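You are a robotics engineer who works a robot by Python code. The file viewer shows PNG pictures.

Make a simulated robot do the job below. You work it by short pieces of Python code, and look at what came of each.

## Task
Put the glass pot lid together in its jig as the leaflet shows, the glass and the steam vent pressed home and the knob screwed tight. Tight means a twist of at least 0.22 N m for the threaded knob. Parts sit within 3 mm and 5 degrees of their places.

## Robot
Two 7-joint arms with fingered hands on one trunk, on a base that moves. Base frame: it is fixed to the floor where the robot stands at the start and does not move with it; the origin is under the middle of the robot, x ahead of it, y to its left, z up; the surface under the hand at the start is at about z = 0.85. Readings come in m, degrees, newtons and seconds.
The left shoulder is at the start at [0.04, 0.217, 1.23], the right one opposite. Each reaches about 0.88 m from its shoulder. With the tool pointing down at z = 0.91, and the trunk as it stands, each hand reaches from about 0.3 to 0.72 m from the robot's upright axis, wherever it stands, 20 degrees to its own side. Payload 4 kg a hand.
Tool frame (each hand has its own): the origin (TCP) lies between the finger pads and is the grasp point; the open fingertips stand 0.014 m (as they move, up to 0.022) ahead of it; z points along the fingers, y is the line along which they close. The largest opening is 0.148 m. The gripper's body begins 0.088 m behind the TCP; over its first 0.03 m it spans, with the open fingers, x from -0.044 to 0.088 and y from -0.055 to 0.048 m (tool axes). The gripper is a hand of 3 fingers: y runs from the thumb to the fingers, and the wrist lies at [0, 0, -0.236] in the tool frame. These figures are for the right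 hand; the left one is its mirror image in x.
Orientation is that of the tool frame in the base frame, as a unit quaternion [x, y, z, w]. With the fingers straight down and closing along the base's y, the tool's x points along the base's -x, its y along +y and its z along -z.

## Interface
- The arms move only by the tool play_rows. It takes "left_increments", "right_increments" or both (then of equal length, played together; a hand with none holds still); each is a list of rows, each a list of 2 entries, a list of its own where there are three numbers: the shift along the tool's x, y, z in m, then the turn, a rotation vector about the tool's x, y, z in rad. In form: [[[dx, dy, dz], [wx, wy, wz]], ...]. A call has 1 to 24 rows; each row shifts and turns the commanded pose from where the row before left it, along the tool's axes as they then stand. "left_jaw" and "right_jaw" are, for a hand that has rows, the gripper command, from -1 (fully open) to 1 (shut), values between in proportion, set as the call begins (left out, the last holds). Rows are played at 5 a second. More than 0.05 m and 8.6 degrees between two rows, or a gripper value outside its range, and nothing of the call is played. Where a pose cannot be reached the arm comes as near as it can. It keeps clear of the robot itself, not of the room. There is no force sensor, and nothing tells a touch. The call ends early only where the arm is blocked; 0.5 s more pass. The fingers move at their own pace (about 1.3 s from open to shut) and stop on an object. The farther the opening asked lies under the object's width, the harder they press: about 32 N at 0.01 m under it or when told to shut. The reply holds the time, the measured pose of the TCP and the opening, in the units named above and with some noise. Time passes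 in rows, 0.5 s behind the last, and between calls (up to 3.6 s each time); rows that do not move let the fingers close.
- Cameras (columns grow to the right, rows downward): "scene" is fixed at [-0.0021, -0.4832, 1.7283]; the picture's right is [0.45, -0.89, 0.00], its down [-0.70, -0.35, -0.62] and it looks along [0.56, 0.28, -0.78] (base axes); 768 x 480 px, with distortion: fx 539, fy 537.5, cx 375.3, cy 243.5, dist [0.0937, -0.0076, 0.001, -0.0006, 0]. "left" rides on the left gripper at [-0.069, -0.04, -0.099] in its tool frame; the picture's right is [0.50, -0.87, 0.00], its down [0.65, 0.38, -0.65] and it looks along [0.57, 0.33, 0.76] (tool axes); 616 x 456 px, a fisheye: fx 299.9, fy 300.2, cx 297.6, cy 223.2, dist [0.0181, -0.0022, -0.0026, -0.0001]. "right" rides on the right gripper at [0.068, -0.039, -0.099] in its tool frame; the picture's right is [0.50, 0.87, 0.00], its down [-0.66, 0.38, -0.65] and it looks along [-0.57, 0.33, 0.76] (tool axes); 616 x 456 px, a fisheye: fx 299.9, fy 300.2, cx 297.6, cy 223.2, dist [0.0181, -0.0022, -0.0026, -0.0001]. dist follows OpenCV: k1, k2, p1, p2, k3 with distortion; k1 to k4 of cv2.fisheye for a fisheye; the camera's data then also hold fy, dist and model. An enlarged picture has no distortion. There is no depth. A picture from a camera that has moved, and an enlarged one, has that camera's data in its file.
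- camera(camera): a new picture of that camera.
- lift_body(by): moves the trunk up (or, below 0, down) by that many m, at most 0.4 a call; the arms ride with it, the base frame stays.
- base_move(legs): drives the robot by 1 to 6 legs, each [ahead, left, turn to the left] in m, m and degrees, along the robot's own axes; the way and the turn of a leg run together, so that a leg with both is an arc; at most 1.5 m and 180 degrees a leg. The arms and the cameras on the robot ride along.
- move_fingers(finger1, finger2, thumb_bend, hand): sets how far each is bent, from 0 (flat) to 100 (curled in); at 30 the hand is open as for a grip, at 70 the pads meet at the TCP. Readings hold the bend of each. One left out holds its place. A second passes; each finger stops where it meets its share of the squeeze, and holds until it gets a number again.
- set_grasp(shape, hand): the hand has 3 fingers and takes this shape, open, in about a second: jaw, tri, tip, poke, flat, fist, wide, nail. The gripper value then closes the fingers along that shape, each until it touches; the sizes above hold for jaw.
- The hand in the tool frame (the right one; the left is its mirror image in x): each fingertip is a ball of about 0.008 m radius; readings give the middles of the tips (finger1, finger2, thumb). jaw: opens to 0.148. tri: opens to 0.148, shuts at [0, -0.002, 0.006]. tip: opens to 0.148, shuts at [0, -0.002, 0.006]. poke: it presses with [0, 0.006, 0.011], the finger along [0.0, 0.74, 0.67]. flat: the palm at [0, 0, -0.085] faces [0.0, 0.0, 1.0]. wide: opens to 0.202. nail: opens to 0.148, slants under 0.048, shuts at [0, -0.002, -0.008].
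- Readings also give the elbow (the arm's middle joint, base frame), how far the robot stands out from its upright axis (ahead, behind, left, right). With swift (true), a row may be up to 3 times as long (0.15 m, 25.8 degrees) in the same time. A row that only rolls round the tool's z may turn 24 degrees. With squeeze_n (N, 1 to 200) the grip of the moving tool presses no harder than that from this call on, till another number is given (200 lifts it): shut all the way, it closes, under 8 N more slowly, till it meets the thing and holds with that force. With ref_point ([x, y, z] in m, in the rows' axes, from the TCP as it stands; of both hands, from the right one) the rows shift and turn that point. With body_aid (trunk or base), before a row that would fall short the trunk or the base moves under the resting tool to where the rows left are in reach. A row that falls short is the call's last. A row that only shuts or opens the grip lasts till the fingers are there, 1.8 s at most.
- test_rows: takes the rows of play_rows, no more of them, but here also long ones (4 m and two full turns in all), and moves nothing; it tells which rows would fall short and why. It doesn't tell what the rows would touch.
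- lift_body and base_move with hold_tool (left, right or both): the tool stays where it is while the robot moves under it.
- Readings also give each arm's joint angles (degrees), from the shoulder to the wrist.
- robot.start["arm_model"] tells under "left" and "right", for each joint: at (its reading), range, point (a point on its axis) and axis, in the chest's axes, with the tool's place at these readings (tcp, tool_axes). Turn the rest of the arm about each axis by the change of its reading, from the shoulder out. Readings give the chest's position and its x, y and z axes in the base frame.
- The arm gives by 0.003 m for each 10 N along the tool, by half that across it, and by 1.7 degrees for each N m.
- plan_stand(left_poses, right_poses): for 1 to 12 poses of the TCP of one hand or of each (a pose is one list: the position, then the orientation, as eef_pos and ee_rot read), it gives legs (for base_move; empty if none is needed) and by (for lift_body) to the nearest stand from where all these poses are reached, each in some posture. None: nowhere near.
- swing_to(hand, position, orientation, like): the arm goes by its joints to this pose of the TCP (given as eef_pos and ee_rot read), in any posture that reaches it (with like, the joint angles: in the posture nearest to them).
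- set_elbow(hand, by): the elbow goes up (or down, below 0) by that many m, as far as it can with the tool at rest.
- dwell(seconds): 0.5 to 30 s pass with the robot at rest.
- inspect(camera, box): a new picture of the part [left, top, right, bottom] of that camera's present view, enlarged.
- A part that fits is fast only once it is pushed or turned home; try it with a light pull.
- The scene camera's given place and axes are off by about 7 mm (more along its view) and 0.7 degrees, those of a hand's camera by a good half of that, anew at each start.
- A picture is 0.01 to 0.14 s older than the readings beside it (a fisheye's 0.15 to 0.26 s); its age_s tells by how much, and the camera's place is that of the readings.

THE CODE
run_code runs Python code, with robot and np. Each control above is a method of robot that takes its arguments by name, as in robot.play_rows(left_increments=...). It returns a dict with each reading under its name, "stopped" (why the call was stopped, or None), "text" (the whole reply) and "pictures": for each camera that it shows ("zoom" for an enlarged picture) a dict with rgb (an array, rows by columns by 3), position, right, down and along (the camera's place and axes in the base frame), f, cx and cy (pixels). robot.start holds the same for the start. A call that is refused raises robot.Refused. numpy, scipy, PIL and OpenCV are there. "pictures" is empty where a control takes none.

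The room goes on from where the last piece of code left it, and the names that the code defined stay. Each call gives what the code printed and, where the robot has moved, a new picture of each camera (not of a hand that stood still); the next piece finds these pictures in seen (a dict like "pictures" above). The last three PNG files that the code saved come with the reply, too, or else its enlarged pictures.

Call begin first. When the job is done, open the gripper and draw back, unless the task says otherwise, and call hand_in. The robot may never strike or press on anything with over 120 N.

Request:
begin()

```text
The code runs in /workdir/runs/start0.
clock: 0.0
left_eef_pos: [0.4971, -0.0019, 1.1029]
left_ee_rot: [0.001, 1.0, -0.001, 0.0]
left_opening: 0.1477
left_shape: jaw
left_bend: [30.0, 30.0, 30.0]
left_fingertips: [[-0.0715, 0.0414, 0.006], [0.0705, 0.0414, 0.0051], [-0.0004, -0.0823, 0.0063]]
left_joint angles: [106.6, 11.5, -94.1, 86.4, -109.4, 109.8, -51.1]
left_elbow: [0.3914, 0.2581, 1.3327]
right_eef_pos: [0.3769, -0.4645, 1.1552]
right_ee_rot: [0.001, 1.0, 0.001, 0.0]
right_opening: 0.1476
right_shape: jaw
right_bend: [30.0, 30.0, 30.0]
right_fingertips: [[0.0709, 0.041, 0.0063], [-0.0711, 0.0412, 0.0056], [-0.0001, -0.0821, 0.0059]]
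right_joint angles: [-14.1, 113.8, 23.3, 105.0, -102.0, 111.0, 77.1]
right_elbow: [0.1047, -0.5479, 1.3766]
trunk travel left (down, up): [-0.4, 0.106]
robot x, y, heading: [0.001, -0.0019, -0.1]
stands out: [0.592, 0.276, 0.319, 0.625]
chest position: [0.0049, -0.0016, 1.2287]
chest axes: [[1.0, 0.0, -0.004], [0.0, 1.0, 0.0019], [0.004, -0.0019, 1.0]]
at 0 s; pictures: scene, right, left
```

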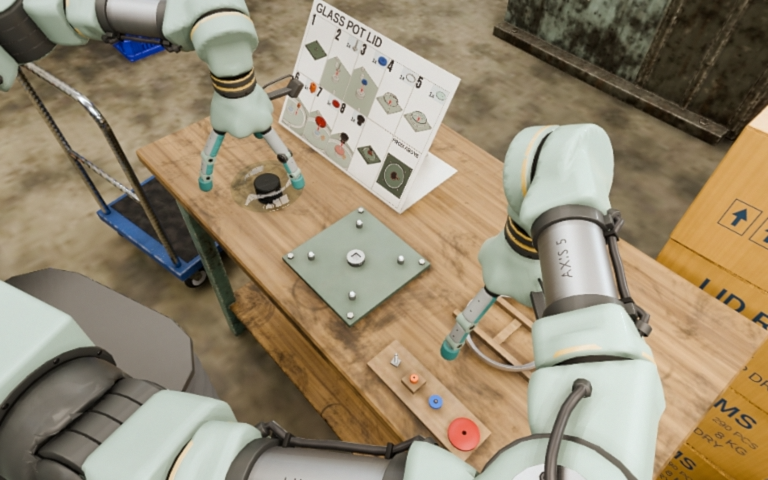

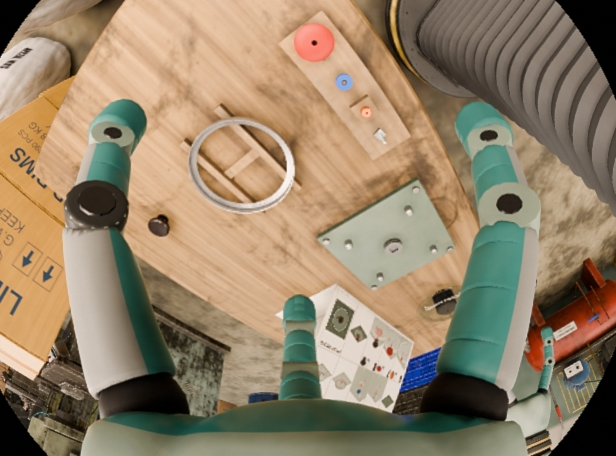

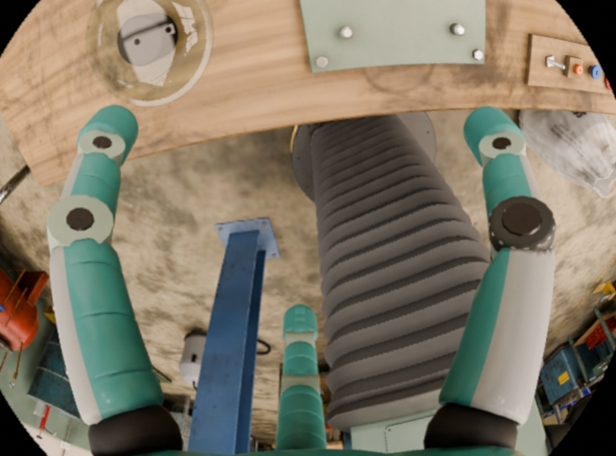

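```python
from PIL import Image
import cv2
def save(r,name,key='zoom'):
    Image.fromarray(r['pictures'][key]['rgb']).save(name)
r=robot.inspect(camera='scene',box=[270,0,470,220]); save(r,'a.png'); print(r['text']); print({k:(v if k!='rgb' else v.shape) for k,v in r['pictures']['zoom'].items()})
r=robot.inspect(camera='scene',box=[275,0,385,110]); save(r,'b.png')
r=robot.inspect(camera='scene',box=[275,65,385,175]); save(r,'c.png')
print(robot.start.keys())
print(robot.start['arm_model'])
```

```text
2.22 times; it has an f, cx and cy of its own
{'position': array([-0.0021, -0.4832,  1.7283]), 'right': array([ 0.4517, -0.8921,  0.    ]), 'down': array([-0.6969, -0.3529, -0.6243]), 'along': array([ 0.557 ,  0.282 , -0.7812]), 'f': 1194.2, 'cx': 395.4, 'cy': 531.9, 'age_s': 0.049, 'rgb': (480, 768, 3)}
dict_keys(['stopped', 'text', 'clock', 'left_eef_pos', 'left_ee_rot', 'left_opening', 'left_shape', 'left_bend', 'left_fingertips', 'left_joint angles', 'left_elbow', 'right_eef_pos', 'right_ee_rot', 'right_opening', 'right_shape', 'right_bend', 'right_fingertips', 'right_joint angles', 'right_elbow', 'trunk travel left (down, up)', 'robot x, y, heading', 'stands out', 'chest position', 'chest axes', 'pictures', 'arm_model'])
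{'left': {'at': [106.55, 11.49, -94.13, 86.36, -109.36, 109.77, -51.07], 'range': [[-66.0, 170.0], [-23.0, 147.0], [-147.0, 147.0], [2.0, 144.0], [-164.0, 164.0], [-164.0, 164.0], [-172.0, 172.0]], 'point': [[0.0351, 0.1488, 0.0007], [0.0351, 0.219, 0.0005], [0.1379, 0.2408, 0.0315], [0.3841, 0.2625, 0.1034], [0.4359, 0.1848, 0.1127], [0.4869, 0.0029, 0.1142], [0.4873, 0.0027, 0.0592]], 'axis': [[0.0, -1.0, 0.0019], [-0.2887, 0.0019, 0.9574], [-0.9382, -0.1997, -0.2825], [0.2742, 0.0686, -0.9592], [-0.2701, 0.9628, -0.0083], [0.5402, 0.6754, 0.502], [-0.0072, 0.0031, 1.0]], 'slides': [False, False, False, False, False, False, False], 'tcp': [0.4886, 0.0022, -0.1214], 'tool_axes': [[-1.0, -0.0004, -0.0072], [-0.0003, 1.0, -0.0031], [0.0072, -0.0031, -1.0]]}, 'right': {'at': [-14.14, 113.76, 23.34, 105.02, -101.96, 111.0, 77.09], 'range': [[-66.0, 170.0], [-23.0, 147.0], [-147.0, 147.0], [2.0, 144.0], [-164.0, 164.0], [-164.0, 164.0], [-172.0, 172.0]], 'point': [[0.0351, -0.144, 0.0012], [0.0351, -0.2142, 0.0014], [0.0457, -0.3144, 0.0444], [0.0999, -0.5434, 0.1488], [0.1921, -0.5339, 0.1634], [0.3658, -0.4599, 0.1681], [0.3663, -0.4601, 0.1131]], 'axis': [[0.0, -1.0, 0.0019], [-0.9707, 0.0005, 0.2405], [0.0969, -0.9145, 0.3928], [-0.1826, 0.3716, 0.9103], [0.9199, 0.3914, 0.0247], [0.1988, 0.8422, -0.5011], [0.0079, -0.0029, -1.0]], 'slides': [False, False, False, False, False, False, False], 'tcp': [0.3677, -0.4606, -0.0676], 'tool_axes': [[-1.0, 0.0016, -0.0079], [0.0016, 1.0, -0.0029], [0.0079, -0.0029, -1.0]]}}
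at 0 s; pictures: a.png, b.png, c.png
```

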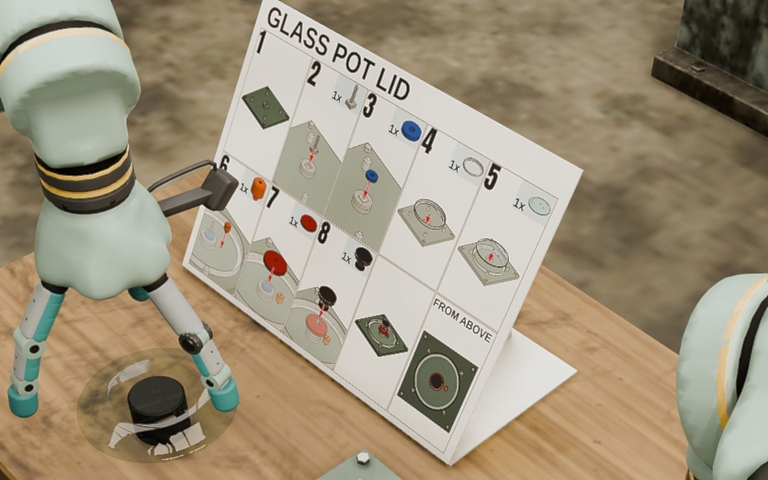

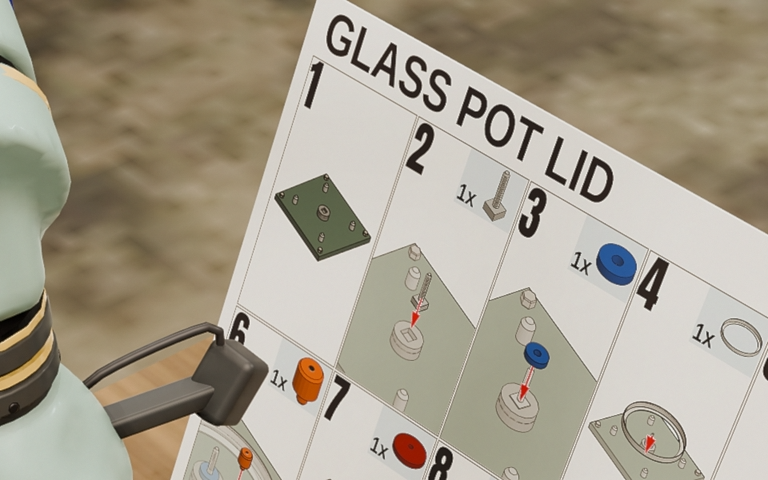

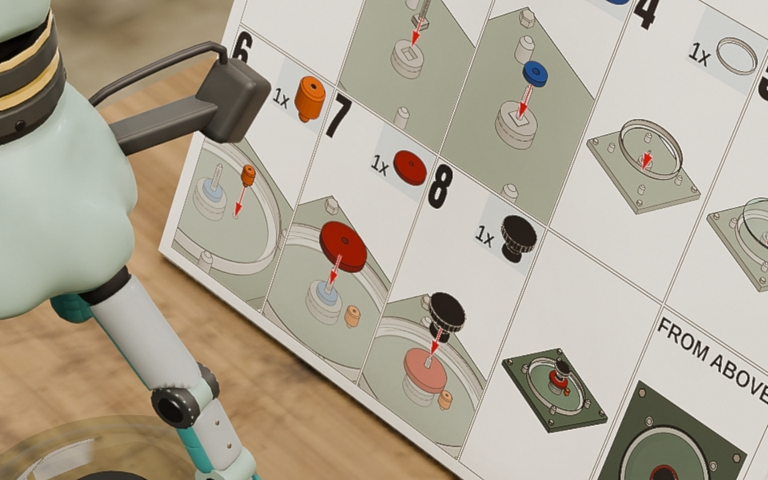

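```python
r=robot.inspect(camera='scene',box=[365,60,455,150]); save(r,'a.png')
r=robot.inspect(camera='scene',box=[350,130,430,210]); save(r,'b.png')
r=robot.inspect(camera='scene',box=[220,150,320,225]); save(r,'c.png')
```

```text
at 0 s; pictures: a.png, b.png, c.png
```

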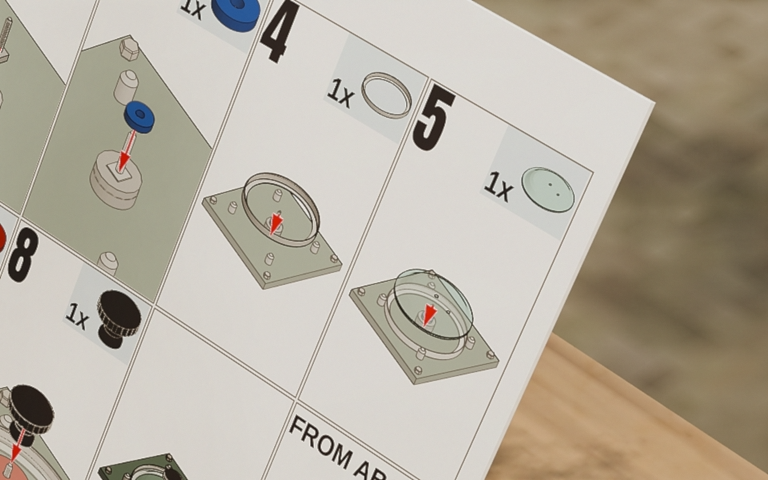

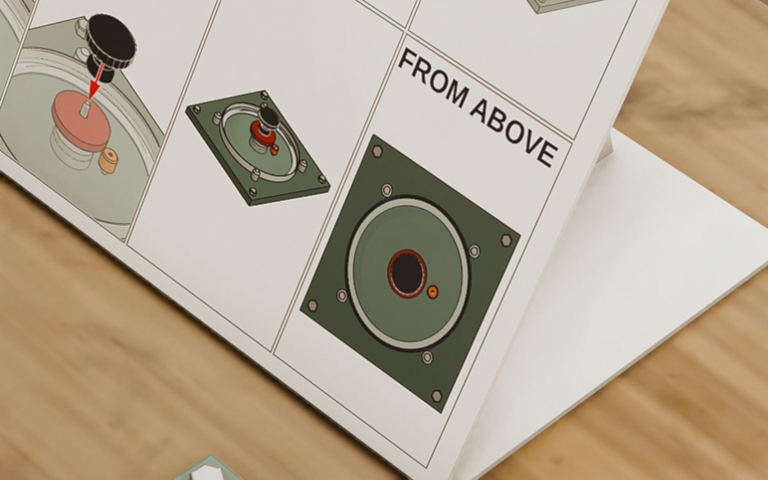

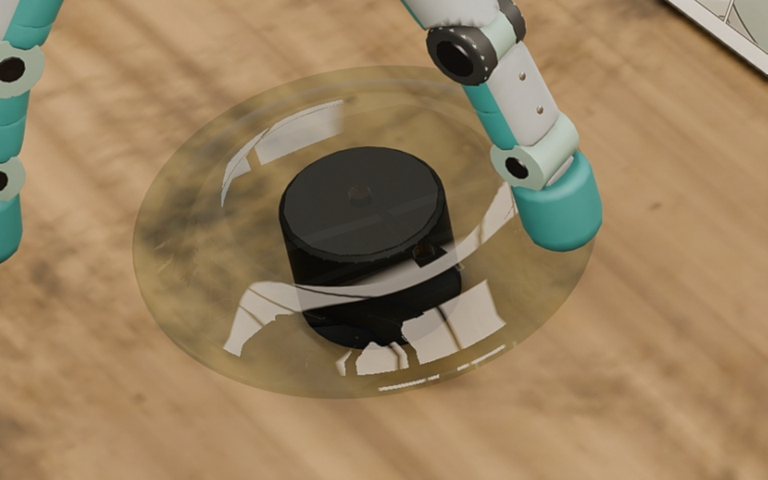

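```python
r=robot.inspect(camera='scene',box=[275,200,440,330]); save(r,'a.png')
r=robot.inspect(camera='scene',box=[360,335,500,460]); save(r,'b.png')
r=robot.inspect(camera='right',box=[130,90,320,250]); save(r,'c.png')
```

```text
at 0 s; pictures: a.png, b.png, c.png
```

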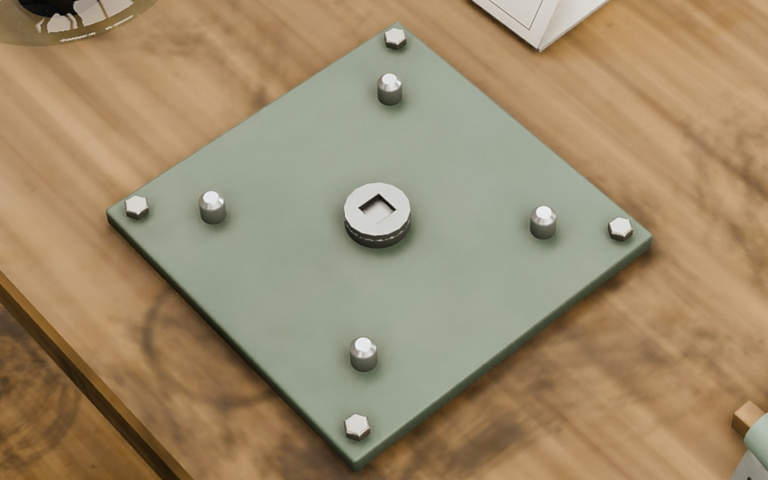

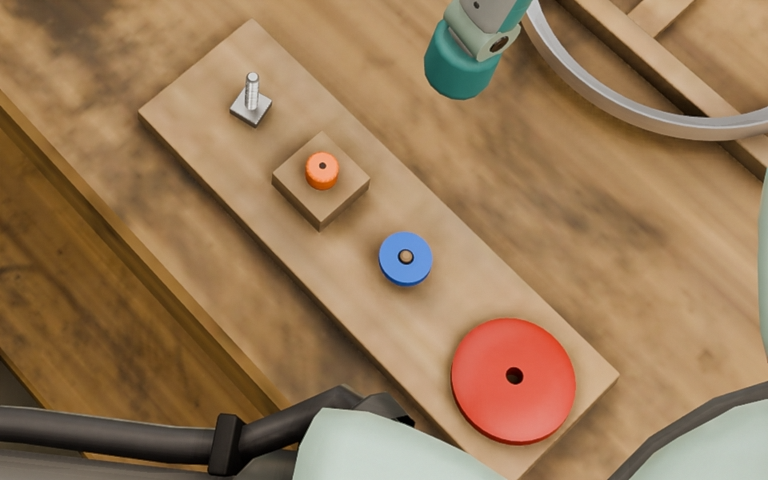

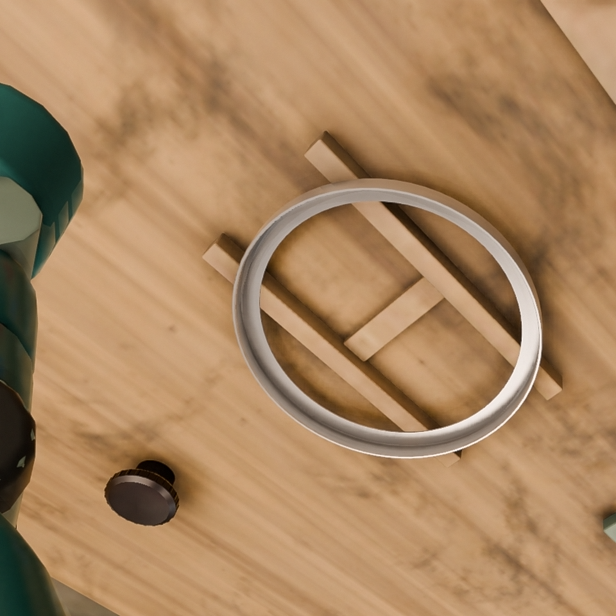

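```python
from scipy.spatial.transform import Rotation as Rot
import json
np.set_printoptions(precision=4,suppress=True,linewidth=160)
def unit(v): v=np.array(v,float); return v/np.linalg.norm(v)
def ray(p,u,v):
    x=(u-p['cx'])/p['f']; y=(v-p['cy'])/p.get('fy',p['f'])
    if 'dist' in p and p['dist'] is not None:
        K=np.array([[p['f'],0,p['cx']],[0,p.get('fy',p['f']),p['cy']],[0,0,1.]])
        D=np.array(p['dist'],float)
        if len(D)==4:
            td=np.hypot(x,y); t=td
            for i in range(20):
                t=td/(1+D[0]*t**2+D[1]*t**4+D[2]*t**6+D[3]*t**8)
            d=np.array([np.sin(t)*x/max(td,1e-9),np.sin(t)*y/max(td,1e-9),np.cos(t)])
        else:
            x,y=cv2.undistortPoints(np.array([[[u,v]]],float),K,D)[0,0]
            d=np.array([x,y,1])
    else: d=np.array([x,y,1])
    w=d[0]*np.array(p['right'])+d[1]*np.array(p['down'])+d[2]*np.array(p['along'])
    return np.array(p['position'],float),unit(w)
def proj(p,X):
    X=np.atleast_2d(np.array(X,float))-np.array(p['position'])
    c=np.stack([X@np.array(p['right']),X@np.array(p['down']),X@np.array(p['along'])],1)
    fy=p.get('fy',p['f'])
    if 'dist' in p and p['dist'] is not None:
        D=np.array(p['dist'],float)
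        if len(D)==4:
            r=np.hypot(c[:,0],c[:,1]); t=np.arctan2(r,c[:,2]); td=t*(1+D[0]*t**2+D[1]*t**4+D[2]*t**6+D[3]*t**8)
            x=c[:,0]/np.maximum(r,1e-9)*td; y=c[:,1]/np.maximum(r,1e-9)*td
        else:
            x=c[:,0]/c[:,2]; y=c[:,1]/c[:,2]; r2=x*x+y*y
            k=1+D[0]*r2+D[1]*r2**2+D[4]*r2**3
            x,y=x*k+2*D[2]*x*y+D[3]*(r2+2*x*x), y*k+D[2]*(r2+2*y*y)+2*D[3]*x*y
    else: x=c[:,0]/c[:,2]; y=c[:,1]/c[:,2]
    return np.squeeze(np.stack([x*p['f']+p['cx'],y*fy+p['cy']],1))
def onz(p,u,v,z):
    o,d=ray(p,u,v); return o+d*(z-o[2])/d[2]
def tri(rays):
    A=np.zeros((3,3));b=np.zeros(3)
    for o,d in rays:
        M=np.eye(3)-np.outer(d,d);A+=M;b+=M@o
    X=np.linalg.solve(A,b)
    return X,[round(float(np.linalg.norm(np.cross(X-o,d))),4) for o,d in rays]
P=robot.start['pictures']
for k in P: print(k,{a:b for a,b in P[k].items() if a!='rgb'})
S,Rr,Ll=P['scene'],P['right'],P['left']
for n,a,b in [('jigc',(355.5,256),(394,245)),('red',(463.5,433),(314,42)),('blue',(435.5,401),(344,82)),('vent',(413.5,377),(366,112)),('screw',(395.5,361),(380,135))]:
    print(n,tri([ray(S,*a),ray(Rr,*b)]))
for n,a,b in [('bolt1',(291,256),(322,62)),('bolt2',(350,315),(478,55)),('glass',(267,183),(148,40))]:
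    print(n,tri([ray(S,*a),ray(Ll,*b)]))
print('ring',onz(Rr,243,165,0.87),'knob',onz(Rr,159,226,0.88))
```

```text
scene {'position': array([-0.0021, -0.4832,  1.7283]), 'right': array([ 0.4517, -0.8921,  0.    ]), 'down': array([-0.6969, -0.3529, -0.6243]), 'along': array([ 0.557 ,  0.282 , -0.7812]), 'f': 539.0, 'cx': 375.3, 'cy': 243.5, 'fy': 537.5, 'dist': array([ 0.0937, -0.0076,  0.001 , -0.0006,  0.    ]), 'model': 'radial', 'age_s': 0.049}
right {'position': array([ 0.3088, -0.5046,  1.2539]), 'right': array([-0.4993,  0.8664,  0.0019]), 'down': array([0.656 , 0.3766, 0.6541]), 'along': array([ 0.566 ,  0.3278, -0.7564]), 'f': 299.9, 'cx': 297.6, 'cy': 223.2, 'fy': 300.2, 'dist': array([ 0.0181, -0.0022, -0.0026, -0.0001]), 'model': 'fisheye', 'age_s': 0.234}
left {'position': array([ 0.566 , -0.0417,  1.201 ]), 'right': array([-0.4998, -0.8661, -0.0005]), 'down': array([-0.6544,  0.3773,  0.6552]), 'along': array([-0.5673,  0.3279, -0.7553]), 'f': 299.9, 'cx': 297.6, 'cy': 223.2, 'fy': 300.2, 'dist': array([ 0.0181, -0.0022, -0.0026, -0.0001]), 'model': 'fisheye', 'age_s': 0.188}
jigc (array([ 0.556 , -0.1548,  0.8731]), [0.0044, 0.0044])
red (array([ 0.336 , -0.467 ,  0.8602]), [0.003, 0.003])
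blue (array([ 0.3586, -0.4092,  0.8746]), [0.0027, 0.0027])
vent (array([ 0.3762, -0.3627,  0.882 ]), [0.0013, 0.0013])
screw (array([ 0.3946, -0.3212,  0.8706]), [0.0018, 0.0018])
bolt1 (array([ 0.503 , -0.0363,  0.8719]), [0.0026, 0.0026])
bolt2 (array([ 0.4371, -0.2077,  0.871 ]), [0.001, 0.001])
glass (array([0.6232, 0.0914, 0.9118]), [0.0006, 0.0006])
ring [ 0.5378 -0.4649  0.87  ] knob [ 0.7173 -0.5535  0.88  ]
at 0 s; pictures: none, as the robot has not moved
```

```python
last=robot.start
def upd(r):
    global last
    if 'right_eef_pos' in r: last=r
    return r
def pose(h,r=None):
    r=r or last
    return np.array(r[h+'_eef_pos'],float),Rot.from_quat(r[h+'_ee_rot'])
rs=[upd(robot.dwell(seconds=0.5)) for i in range(6)]
for r in rs: print(r['right_eef_pos'],r['right_ee_rot'],r['left_eef_pos'],r['robot x, y, heading'],r['right_fingertips'],r['clock'])
r=robot.camera(camera='right'); print(r.keys()); print(r['text']); print({a:b for a,b in r['pictures']['right'].items() if a!='rgb'})
r=robot.camera(camera='right');print({a:b for a,b in r['pictures']['right'].items() if a!='rgb'})
r=robot.inspect(camera='right',box=[270,180,330,240]);print(r.keys());print({a:b for a,b in r['pictures']['zoom'].items() if a!='rgb'})
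```

```text
[0.3766, -0.4642, 1.1555] [0.001, 1.0, 0.001, -0.001] [0.4967, -0.0018, 1.1027] [0.001, -0.0019, -0.1] [[0.0709, 0.041, 0.0063], [-0.0711, 0.0412, 0.0056], [-0.0001, -0.0821, 0.0059]] 0.5
[0.3766, -0.4643, 1.1556] [0.001, 1.0, 0.001, -0.001] [0.4967, -0.0018, 1.1026] [0.001, -0.0019, -0.1] [[0.0709, 0.041, 0.0063], [-0.0711, 0.0412, 0.0056], [-0.0001, -0.0821, 0.0059]] 1.0
[0.3766, -0.4643, 1.1555] [0.001, 1.0, 0.001, -0.001] [0.4967, -0.0018, 1.1026] [0.001, -0.0019, -0.1] [[0.0709, 0.041, 0.0063], [-0.0711, 0.0412, 0.0056], [-0.0001, -0.0821, 0.0059]] 1.5
[0.3766, -0.4643, 1.1555] [0.001, 1.0, 0.001, -0.001] [0.4967, -0.0018, 1.1026] [0.001, -0.0019, -0.1] [[0.0709, 0.041, 0.0063], [-0.0711, 0.0412, 0.0056], [-0.0001, -0.0821, 0.0059]] 2.0
[0.3766, -0.4643, 1.1555] [0.001, 1.0, 0.001, -0.001] [0.4967, -0.0018, 1.1026] [0.001, -0.0019, -0.1] [[0.0709, 0.041, 0.0063], [-0.0711, 0.0412, 0.0056], [-0.0001, -0.0821, 0.0059]] 2.5
[0.3766, -0.4643, 1.1555] [0.001, 1.0, 0.001, -0.001] [0.4967, -0.0018, 1.1026] [0.001, -0.0019, -0.1] [[0.0709, 0.041, 0.0063], [-0.0711, 0.0412, 0.0056], [-0.0001, -0.0821, 0.0059]] 3.1
dict_keys(['stopped', 'text', 'taken', 'pictures'])
taken
{'position': array([ 0.3086, -0.5045,  1.2543]), 'right': array([-0.4993,  0.8664,  0.0032]), 'down': array([0.6566, 0.376 , 0.6539]), 'along': array([ 0.5652,  0.3286, -0.7566]), 'f': 299.9, 'cx': 297.6, 'cy': 223.2, 'fy': 300.2, 'dist': array([ 0.0181, -0.0022, -0.0026, -0.0001]), 'model': 'fisheye', 'age_s': 0.253}
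{'position': array([ 0.3086, -0.5045,  1.2543]), 'right': array([-0.4993,  0.8664,  0.0032]), 'down': array([0.6566, 0.376 , 0.6539]), 'along': array([ 0.5652,  0.3286, -0.7566]), 'f': 299.9, 'cx': 297.6, 'cy': 223.2, 'fy': 300.2, 'dist': array([ 0.0181, -0.0022, -0.0026, -0.0001]), 'model': 'fisheye', 'age_s': 0.253}
dict_keys(['stopped', 'text', '7.66 times; it has an f, cx and cy of its own', 'pictures'])
{'position': array([ 0.3086, -0.5045,  1.2543]), 'right': array([-0.4993,  0.8664,  0.0032]), 'down': array([0.6566, 0.376 , 0.6539]), 'along': array([ 0.5652,  0.3286, -0.7566]), 'f': 2297.9, 'cx': 289.3, 'cy': 410.0, 'age_s': 0.253}
at 3 s; pictures: scene, 019_zoom.png
```

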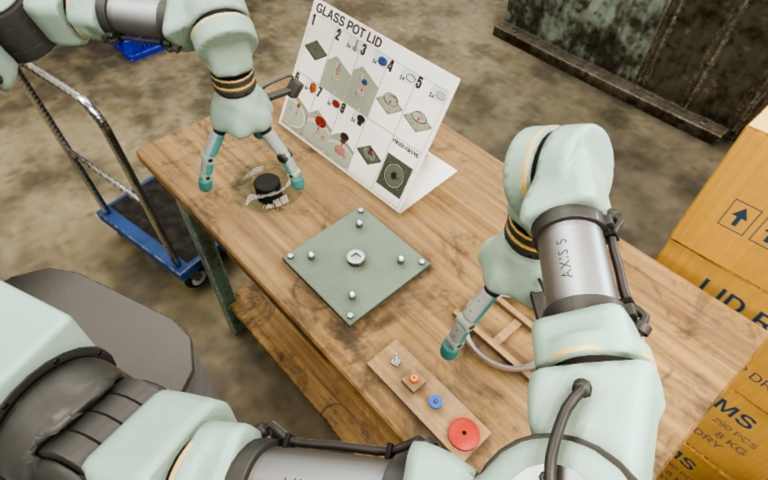

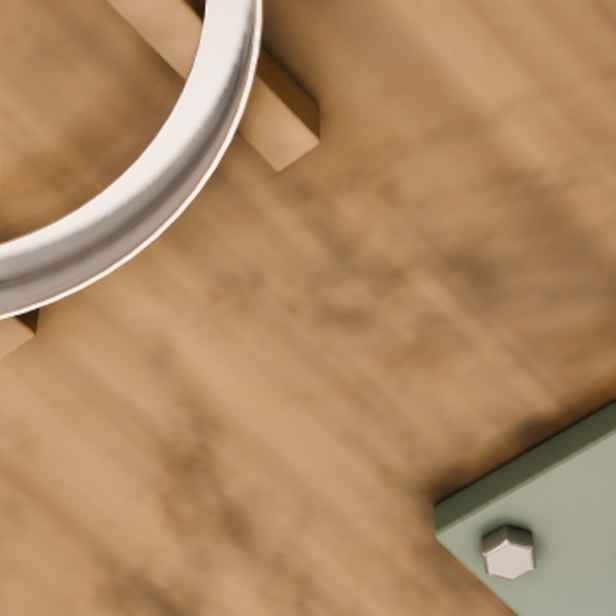

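```python
R0=Rot.from_quat([0,1,0,0])
def down(yaw): return Rot.from_euler('z',yaw,degrees=True)*R0
def yawof(R): 
    y=R.apply([0,1,0]); return float(np.degrees(np.arctan2(-y[0],y[1])))
def tiltof(R): return np.degrees(R.apply([0,0,1])[:2])
def mkrows(p0,Ra,p1,Rb,step=0.03,astep=6.0,nmin=1):
    rv=(Ra.inv()*Rb).as_rotvec()
    n=int(max(nmin,np.ceil(np.linalg.norm(p1-p0)/step-1e-9),np.ceil(np.degrees(np.linalg.norm(rv))/astep-1e-9)))
    rows=[];R=Ra
    for i in range(n):
        rows.append([R.inv().apply((p1-p0)/n).tolist(),(rv/n).tolist()])
        R=R*Rot.from_rotvec(rv/n)
    return rows
def play(h,rows,jaw=None,**kw):
    r=None
    for i in range(0,len(rows),24):
        a={h+'_increments':rows[i:i+24]}
        if jaw is not None and i==0: a[h+'_jaw']=float(jaw)
        r=upd(robot.play_rows(**a,**kw))
        if r['stopped']: print('STOPPED',r['stopped']); break
    return r
def st(h):
    p,R=pose(h); print(h,p,'yaw %.2f'%yawof(R),'tilt',tiltof(R).round(2),'open',last[h+'_opening'],'bend',last[h+'_bend'],'J',last[h+'_joint angles'])
def go(h,p,R=None,step=0.03,astep=6.0,fix=0,**kw):
    p=np.array(p,float); p0,Ra=pose(h)
    if R is None: R=Ra
    if np.isscalar(R): R=down(R)
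    r=play(h,mkrows(p0,Ra,p,R,step,astep),**kw)
    for i in range(fix):
        if r['stopped']: break
        upd(robot.dwell(seconds=0.5))
        p0,Ra=pose(h)
        if np.linalg.norm(p0-p)<0.00025 and (Ra.inv()*R).magnitude()<0.003: break
        r=play(h,mkrows(p0,Ra,p,R,step,astep))
    return r
def rel(h,d,step=0.03,nmin=1,**kw):
    p0,Ra=pose(h); return play(h,mkrows(p0,Ra,p0+np.array(d,float),Ra,step,nmin=nmin),**kw)
def test(h,p,R):
    if np.isscalar(R): R=down(R)
    p0,Ra=pose(h); rows=mkrows(p0,Ra,np.array(p,float),R,0.1,20)
    return robot.test_rows(**{h+'_increments':rows})['text']
print(test('left',[0.45,0.25,1.12],0))
print(test('right',[0.52,-0.18,1.0],0))
print(test('right',[0.556,-0.155,0.9],0))
print(test('right',[0.556,-0.155,0.9],60))
print(test('right',[0.556,-0.155,0.9],-60))
r=go('left',[0.45,0.27,1.12],0); print(r['text']); st('left')
```

```text
every row is in reach
left fingertips at the last pose, as now bent (base frame): [[0.52, 0.292, 1.115], [0.378, 0.292, 1.115], [0.449, 0.169, 1.115]]
right hand would fall short: row 4 (row 4: joint 1, 2 at its end (1 is at the shoulder); short by 0.021 m and 0.0 degrees; another posture of the arm reaches the last pose; with body_aid the robot looks for a place from which the rows are in reach)
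right fingertips at the last pose, as now bent (base frame): [[0.448, -0.139, 0.995], [0.59, -0.139, 0.996], [0.519, -0.262, 0.996]]
right hand would fall short: row 4, 5 (row 4: joint 1, 2 at its end (1 is at the shoulder); short by 0.017 m and 0.0 degrees; another posture of the arm reaches the last pose; with body_aid the robot looks for a place from which the rows are in reach)
right fingertips at the last pose, as now bent (base frame): [[0.485, -0.114, 0.895], [0.627, -0.114, 0.896], [0.556, -0.237, 0.896]]
right hand would fall short: row 4, 5 (row 4: joint 1, 2 at its end (1 is at the shoulder); short by 0.017 m and 2.0 degrees; another posture of the arm reaches the last pose; with body_aid the robot looks for a place from which the rows are in reach)
right fingertips at the last pose, as now bent (base frame): [[0.485, -0.196, 0.896], [0.556, -0.073, 0.896], [0.627, -0.196, 0.896]]
right hand would fall short: row 4, 5 (row 4: joint 1, 2 at its end (1 is at the shoulder); short by 0.017 m and 2.0 degrees; another posture of the arm reaches the last pose; with body_aid the robot looks for a place from which the rows are in reach)
right fingertips at the last pose, as now bent (base frame): [[0.556, -0.073, 0.895], [0.627, -0.196, 0.896], [0.485, -0.196, 0.895]]
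clock: 6.3
left_eef_pos: [0.4497, 0.2724, 1.1213]
left_ee_rot: [0.001, 1.0, 0.0, -0.001]
left_opening: 0.1477
left_shape: jaw
left_bend: [30.0, 30.0, 30.0]
left_fingertips: [[-0.0715, 0.0414, 0.006], [0.0705, 0.0414, 0.0051], [-0.0004, -0.0823, 0.0063]]
left_joint angles: [116.3, 51.7, -102.2, 108.7, -109.7, 114.0, -71.7]
left_elbow: [0.2649, 0.4856, 1.3358]
right_eef_pos: [0.3767, -0.464, 1.1554]
right_ee_rot: [0.001, 1.0, 0.001, -0.001]
right_opening: 0.1476
right_shape: jaw
right_bend: [30.0, 30.0, 30.0]
right_fingertips: [[0.0709, 0.041, 0.0063], [-0.0711, 0.0412, 0.0056], [-0.0001, -0.0821, 0.0059]]
right_joint angles: [-14.3, 113.7, 23.3, 104.7, -101.9, 111.0, 76.8]
right_elbow: [0.1087, -0.5487, 1.375]
left joints allow a turn about the tool's z of: [100.0, -270.0]
trunk travel left (down, up): [-0.4, 0.106]
robot x, y, heading: [0.001, -0.0019, -0.1]
stands out: [0.545, 0.276, 0.556, 0.623]
chest position: [0.0037, -0.0004, 1.2291]
chest axes: [[1.0, 0.0, -0.0035], [0.0, 1.0, 0.0006], [0.0035, -0.0006, 1.0]]
left [0.4497 0.2724 1.1213] yaw -0.11 tilt [-0.11  0.  ] open 0.1477 bend [30.0, 30.0, 30.0] J [116.3, 51.7, -102.2, 108.7, -109.7, 114.0, -71.7]
at 6 s; pictures: scene, left
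```

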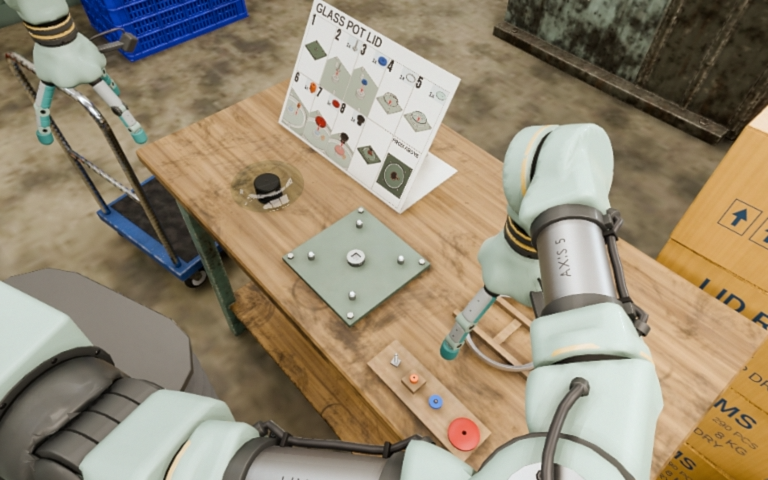

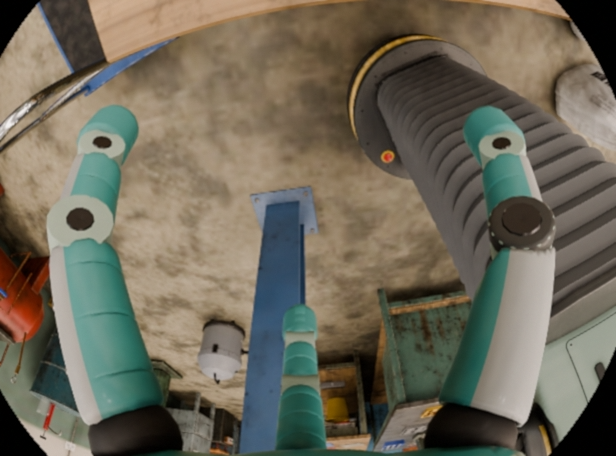

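```python
AM=robot.start['arm_model']
def chest(r=None):
    r=r or last
    return np.array(r['chest position']),np.array(r['chest axes']).T
def fk(h,q,full=False,r=None):
    m=AM[h]; R=np.eye(3); t=np.zeros(3); pts=[]
    for i in range(7):
        a=unit(m['axis'][i]); p=np.array(m['point'][i])
        pts.append(R@p+t)
        Ri=Rot.from_rotvec(a*np.radians(q[i]-m['at'][i])).as_matrix()
        t=R@(p-Ri@p)+t; R=R@Ri
    c,C=chest(r)
    P=C@(R@np.array(m['tcp'])+t)+c
    RR=Rot.from_matrix(C@R@np.array(m['tool_axes']).T)
    if full: return P,RR,np.array([C@x+c for x in pts])
    return P,RR
for h in ['left','right']:
    P_,R_,pts=fk(h,last[h+'_joint angles'],True); print(P_,R_.as_quat(),pose(h)[0]); print(pts)
from scipy.optimize import least_squares
def ik(h,p,R,q0,w=0.0005):
    if np.isscalar(R): R=down(R)
    rg=np.array(AM[h]['range']); q0=np.clip(np.array(q0,float),rg[:,0]+1,rg[:,1]-1)
    def f(q):
        P_,R_=fk(h,q); return np.r_[(P_-p)*10,(R.inv()*R_).as_rotvec()*2,(q-q0)*w*0.1]
    s=least_squares(f,q0,bounds=(rg[:,0],rg[:,1])); e=f(s.x)
    return s.x.round(1),round(np.linalg.norm(e[:3])/10,4),round(np.linalg.norm(e[3:6])/2,4)
ql=[106,20,-94,86,-109,110,0]
for p in [[0.377,-0.464,1.155],[0.45,-0.35,1.12],[0.556,-0.155,0.9],[0.39,-0.32,0.88],[0.336,-0.467,0.87],[0.538,-0.465,0.88],[0.623,0.09,0.91]]:
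    for y in [0,-90,90]:
        q,e1,e2=ik('right',p,y,ql); print(p,y,q,e1,e2,fk('right',q,True)[2][3])
```

```text
[0.445  0.2743 1.1234] [-0.0012  1.     -0.0002  0.0008] [0.4497 0.2724 1.1213]
[[0.0388 0.1484 1.2298]
 [0.0388 0.2186 1.2296]
 [0.0997 0.3046 1.2597]
 [0.2652 0.4871 1.3342]
 [0.3385 0.4303 1.3485]
 [0.4446 0.2743 1.359 ]
 [0.4447 0.2743 1.304 ]]
[ 0.3716 -0.462   1.1592] [0.0011 1.     0.0003 0.0013] [ 0.3767 -0.464   1.1554]
[[ 0.0388 -0.1444  1.2301]
 [ 0.0388 -0.2146  1.2302]
 [ 0.0496 -0.3149  1.273 ]
 [ 0.1044 -0.5441  1.3767]
 [ 0.1968 -0.5351  1.3909]
 [ 0.3709 -0.4621  1.3949]
 [ 0.3711 -0.4621  1.3399]]
[0.377, -0.464, 1.155] 0 [ 119.    76.7  -94.4  103.7 -135.1  145.    61.3] 0.0 0.0 [ 0.1389 -0.5631  1.2835]
[0.377, -0.464, 1.155] -90 [ 159.2   68.7 -147.   114.5 -110.2  109.6 -172. ] 0.0297 0.2026 [ 0.1149 -0.5487  1.36  ]
[0.377, -0.464, 1.155] 90 [ 129.9   76.2 -107.9  103.7 -128.6  138.5  -24.5] 0.0 0.0 [ 0.1329 -0.5624  1.2973]
[0.45, -0.35, 1.12] 0 [ 104.7   60.4  -86.8  103.4 -126.3  130.4   87.2] 0.0 0.0 [ 0.2381 -0.5172  1.2847]
[0.45, -0.35, 1.12] -90 [ 139.3   52.1 -138.6  103.5  -92.    93.9 -172. ] 0.0 0.0002 [ 0.2124 -0.4903  1.3979]
[0.45, -0.35, 1.12] 90 [ 115.1   60.1 -101.4  103.4 -116.4  120.1    2.1] 0.0 0.0 [ 0.2293 -0.5164  1.3134]
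[0.556, -0.155, 0.9] 0 [  73.5   27.6  -79.2   81.6 -140.6  110.5  106.7] 0.0 0.0 [ 0.3639 -0.3577  1.1401]
[0.556, -0.155, 0.9] -90 [  92.4   25.8 -112.8   81.6 -107.6   81.5 -149. ] 0.0 0.0 [ 0.3799 -0.3485  1.2331]
[0.556, -0.155, 0.9] 90 [  83.6   27.9  -97.    81.6 -122.7   94.9   25.8] 0.0 0.0 [ 0.373  -0.3591  1.1894]
[0.39, -0.32, 0.88] 0 [  67.6   64.2  -84.4  119.3 -135.8   98.5  115.6] 0.0 0.0 [ 0.2118 -0.5305  1.1626]
[0.39, -0.32, 0.88] -90 [ 103.5   58.2 -132.4  119.3 -118.8   70.1 -138.3] 0.0 0.0 [ 0.249  -0.5132  1.2603]
[0.39, -0.32, 0.88] 90 [  81.    63.8 -101.7  119.3 -129.7   89.1   31.5] 0.0 0.0 [ 0.2232 -0.5293  1.1953]
[0.336, -0.467, 0.87] 0 [  82.5   84.3 -106.6  113.5 -123.8   80.8   98.3] 0.0 0.0 [ 0.1021 -0.5752  1.2137]
[0.336, -0.467, 0.87] -90 [  94.2   83.8 -119.5  113.5 -122.5   78.7 -170.6] 0.0 0.0 [ 0.1052 -0.5749  1.2207]
[0.336, -0.467, 0.87] 90 [  86.    84.2 -110.5  113.5 -123.5   80.2    8.6] 0.0 0.0 [ 0.1029 -0.5751  1.2157]
[0.538, -0.465, 0.88] 0 [  77.3   54.9  -90.6   67.5 -119.9   92.1   75.5] 0.0 0.0 [ 0.2676 -0.4962  1.1788]
[0.538, -0.465, 0.88] -90 [ 105.2   49.2 -143.4   78.3  -90.    58.3 -172. ] 0.01 0.1125 [ 0.2885 -0.4793  1.2735]
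[0.538, -0.465, 0.88] 90 [  82.9   54.6 -101.    67.5 -112.5   86.7  -12.4] 0.0 0.0 [ 0.2719 -0.4952  1.1958]
[0.623, 0.09, 0.91] 0 [  83.8  -23.  -114.3   10.9  -97.4   92.9   95.7] 0.0078 0.0454 [ 0.361  -0.0467  1.1827]
[0.623, 0.09, 0.91] -90 [  85.1  -22.2 -120.9   14.   -89.9   90.9 -172. ] 0.0078 0.0466 [ 0.3646 -0.0527  1.1867]
[0.623, 0.09, 0.91] 90 [  83.8  -23.  -114.3   10.9  -97.5   92.9    5.7] 0.0078 0.0454 [ 0.361  -0.0467  1.1827]
at 6 s; pictures: none, as the robot has not moved
```

```python
q,_,_=ik('right',[0.47,-0.28,1.13],0,[105,50,-95,100,-120,120,90]); print(q)
r=upd(robot.swing_to(hand='right',position=[0.47,-0.28,1.13],orientation=down(0).as_quat().tolist(),like=q.tolist())); print(r['stopped']); st('right')
print(test('right',[0.52,-0.18,1.0],0))
```

```text
[ 108.6   50.7  -91.8  101.9 -119.   124.1   99. ]
None
right [ 0.4701 -0.2805  1.1298] yaw -0.00 tilt [-0.23  0.23] open 0.1476 bend [30.0, 30.0, 30.0] J [107.3, 51.1, -89.2, 103.4, -120.5, 126.1, 99.2]
every row is in reach
right fingertips at the last pose, as now bent (base frame): [[0.449, -0.139, 0.994], [0.591, -0.139, 0.994], [0.52, -0.262, 0.994]]
at 12 s; pictures: scene, right
```

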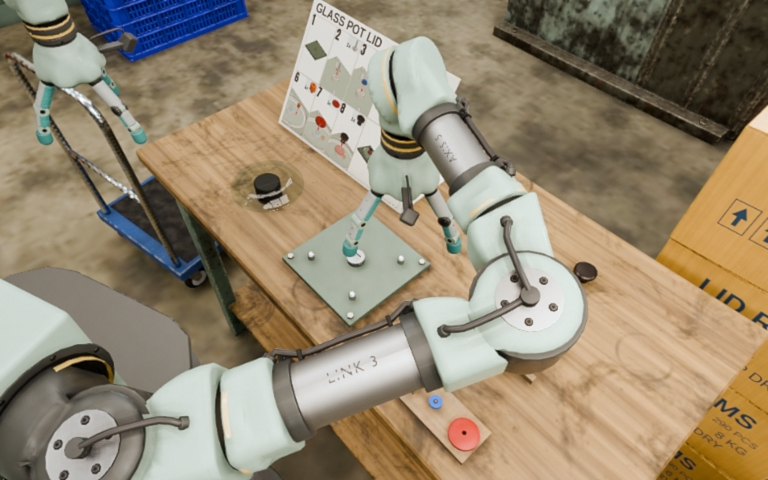

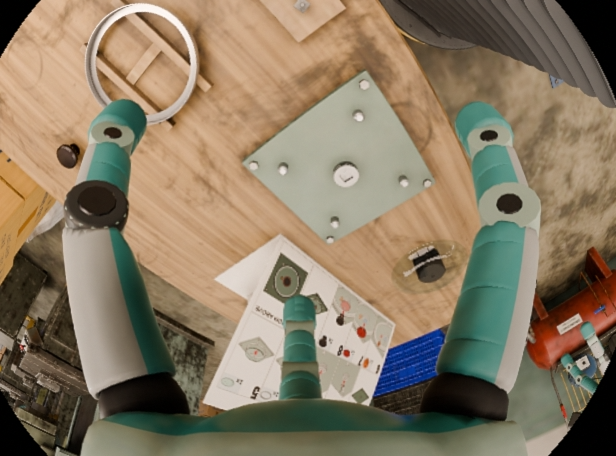

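```python
print('leaflet',onz(S,400,211,0.85),onz(S,279,122,0.85),onz(S,456,171,0.85))
print('table',onz(S,138,151,0.85),onz(S,300,340,0.85),onz(S,768,325,0.85),onz(S,283,82,0.85))
CAL={'right':(np.zeros(3),np.zeros(3)),'left':(np.zeros(3),np.zeros(3)),'scene':(np.zeros(3),np.zeros(3))}
def corr(p,cal=None):
    q=dict(p); cam=p['cam']; dt,dr=(cal or CAL[cam])
    if 'raw' not in q: q['raw']={k:np.array(p[k]) for k in ['position','right','down','along']}
    w=q['raw']; C=np.stack([w['right'],w['down'],w['along']],1)
    Cb=w.get('Cb',C)
    q['position']=w['position']+Cb@dt
    C2=Cb@Rot.from_rotvec(dr).as_matrix()@Cb.T@C
    q['right'],q['down'],q['along']=C2.T
    return q
def shot(cam):
    p=dict(robot.camera(camera=cam)['pictures'][cam]); p['cam']=cam
    if cam!='scene': p['pose']=pose(cam)
    return corr(p)
def zoom(cam,X=None,half=40,box=None,full=None):
    f=full or shot(cam)
    if box is None:
        u,v=proj(f,X); H,W=f['rgb'].shape[:2]
        hx=half if cam!='scene' else half*1.6
        u=np.clip(u,hx,W-hx); v=np.clip(v,half,H-half)
        box=[int(round(u-hx)),int(round(v-half)),int(round(u+hx)),int(round(v+half))]
    p=dict(robot.inspect(camera=cam,box=box)['pictures']['zoom']); p['cam']=cam
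    p['raw']={k:np.array(p[k]) for k in ['position','right','down','along']}
    p['raw']['Cb']=np.stack([f['raw']['right'],f['raw']['down'],f['raw']['along']],1)
    if cam!='scene': p['pose']=pose(cam)
    return corr(p)
def sv(p,name): Image.fromarray(p['rgb'] if isinstance(p,dict) else p).save(name)
def mont(ps,name,cols=2):
    ims=[p['rgb'] if isinstance(p,dict) else p for p in ps]
    H=max(i.shape[0] for i in ims);W=max(i.shape[1] for i in ims)
    rows=(len(ims)+cols-1)//cols
    M=np.zeros((rows*H,cols*W,3),np.uint8)
    for k,i in enumerate(ims): M[(k//cols)*H:(k//cols)*H+i.shape[0],(k%cols)*W:(k%cols)*W+i.shape[1]]=i
    Image.fromarray(M).save(name)
JC=np.array([0.553,-0.155,0.873])
V=[];VF=[]
r=go('right',[0.553,-0.155,0.96],0); upd(robot.dwell(seconds=1)); st('right')
f=shot('right'); VF.append(f); V.append(zoom('right',JC,40,full=f)); sv(V[-1],'a.png'); print({k:v for k,v in V[-1].items() if k not in('rgb',)})
```

```text
leaflet [ 0.7301 -0.1731  0.85  ] [0.8656 0.2284 0.85  ] [ 0.9025 -0.2359  0.85  ]
table [0.6216 0.4612 0.85  ] [ 0.3618 -0.1458  0.85  ] [ 0.7752 -0.8775  0.85  ] [1.0123 0.3104 0.85  ]
right [ 0.5526 -0.1542  0.9617] yaw -0.00 tilt [ 0.23 -0.23] open 0.1476 bend [30.0, 30.0, 30.0] J [85.4, 29.7, -88.6, 86.8, -128.9, 107.8, 112.8]
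{'position': array([ 0.4866, -0.193 ,  1.0584]), 'right': array([-0.4994,  0.8665, -0.0052]), 'down': array([0.6525, 0.38  , 0.6554]), 'along': array([ 0.5698,  0.3239, -0.7554]), 'f': 2051.7, 'cx': 297.3, 'cy': 1010.9, 'age_s': 0.236, 'cam': 'right', 'raw': {'position': array([ 0.4866, -0.193 ,  1.0584]), 'right': array([-0.4994,  0.8664, -0.0052]), 'down': array([0.6526, 0.3801, 0.6554]), 'along': array([ 0.5698,  0.3239, -0.7553]), 'Cb': array([[-0.4994,  0.6526,  0.5698],
       [ 0.8664,  0.3801,  0.3239],
       [-0.0052,  0.6554, -0.7553]])}, 'pose': (array([ 0.5526, -0.1542,  0.9617]), Rotation.from_matrix(array([[-1.   ,  0.   ,  0.004],
                            [-0.   ,  1.   , -0.004],
                            [-0.004, -0.004, -1.   ]])))}
at 16 s; pictures: scene, right, a.png
```

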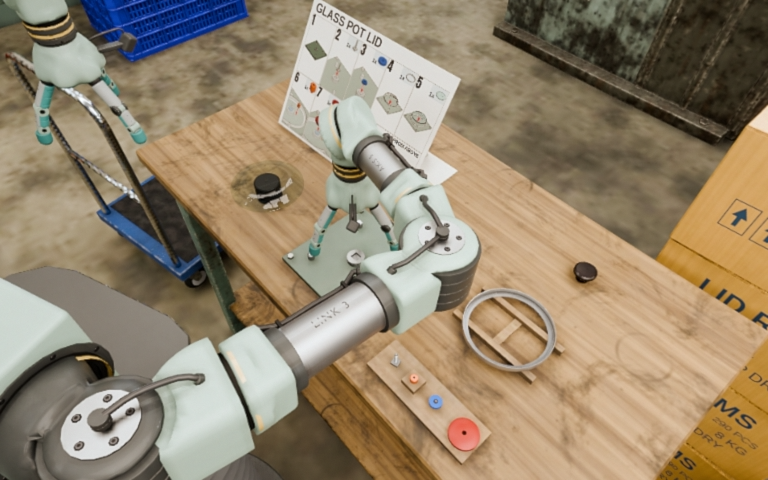

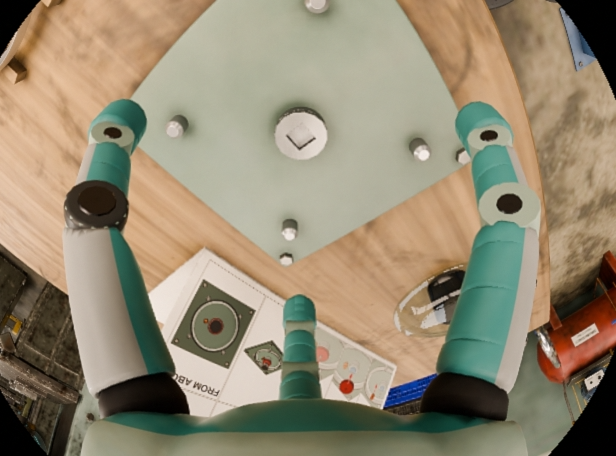

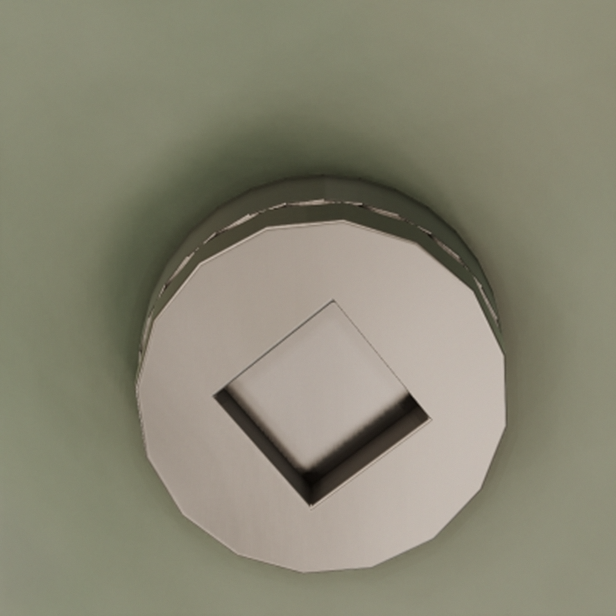

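```python
for p,y in [([0.553,-0.155,0.93],-40),([0.553,-0.155,0.93],60),([0.553,-0.155,0.96],120),([0.553,-0.155,0.93],180),([0.54,-0.14,0.98],225),([0.553,-0.155,0.915],225)]:
    if abs(y-yawof(pose('right')[1]))>150 and y<200: pass
    r=go('right',p,y); upd(robot.dwell(seconds=1)); st('right')
    if r['stopped']: break
    f=shot('right'); VF.append(f); V.append(zoom('right',JC,48,full=f))
mont(V[1:3],'a.png');mont(V[3:5],'b.png');mont(V[5:7],'c.png')
```

```text
right [ 0.553  -0.1557  0.9285] yaw -39.77 tilt [-0.32  0.12] open 0.1476 bend [30.0, 30.0, 30.0] J [79.6, 29.4, -84.3, 85.5, -134.1, 109.1, 150.5]
right [ 0.5547 -0.1568  0.9308] yaw 59.59 tilt [ 0.11 -0.2 ] open 0.1476 bend [30.0, 30.0, 30.0] J [88.2, 29.1, -98.4, 85.6, -120.6, 96.6, 57.8]
right [ 0.5525 -0.1542  0.9608] yaw 120.00 tilt [0.47 0.13] open 0.1476 bend [30.0, 30.0, 30.0] J [95.2, 29.0, -104.5, 87.3, -113.0, 92.9, -0.6]
right [ 0.5527 -0.1563  0.9303] yaw -179.77 tilt [-0.34 -0.23] open 0.1476 bend [30.0, 30.0, 30.0] J [95.3, 27.5, -110.7, 85.8, -108.8, 85.9, -58.8]
right [ 0.5383 -0.1376  0.9788] yaw -134.97 tilt [0.06 0.15] open 0.1476 bend [30.0, 30.0, 30.0] J [102.4, 26.9, -112.5, 90.5, -104.2, 86.8, -100.4]
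right [ 0.5541 -0.1559  0.9162] yaw -134.97 tilt [0.06 0.15] open 0.1476 bend [30.0, 30.0, 30.0] J [95.5, 26.8, -114.0, 85.2, -106.3, 81.4, -102.1]
at 37 s; pictures: scene, right, a.png, b.png, c.png
```

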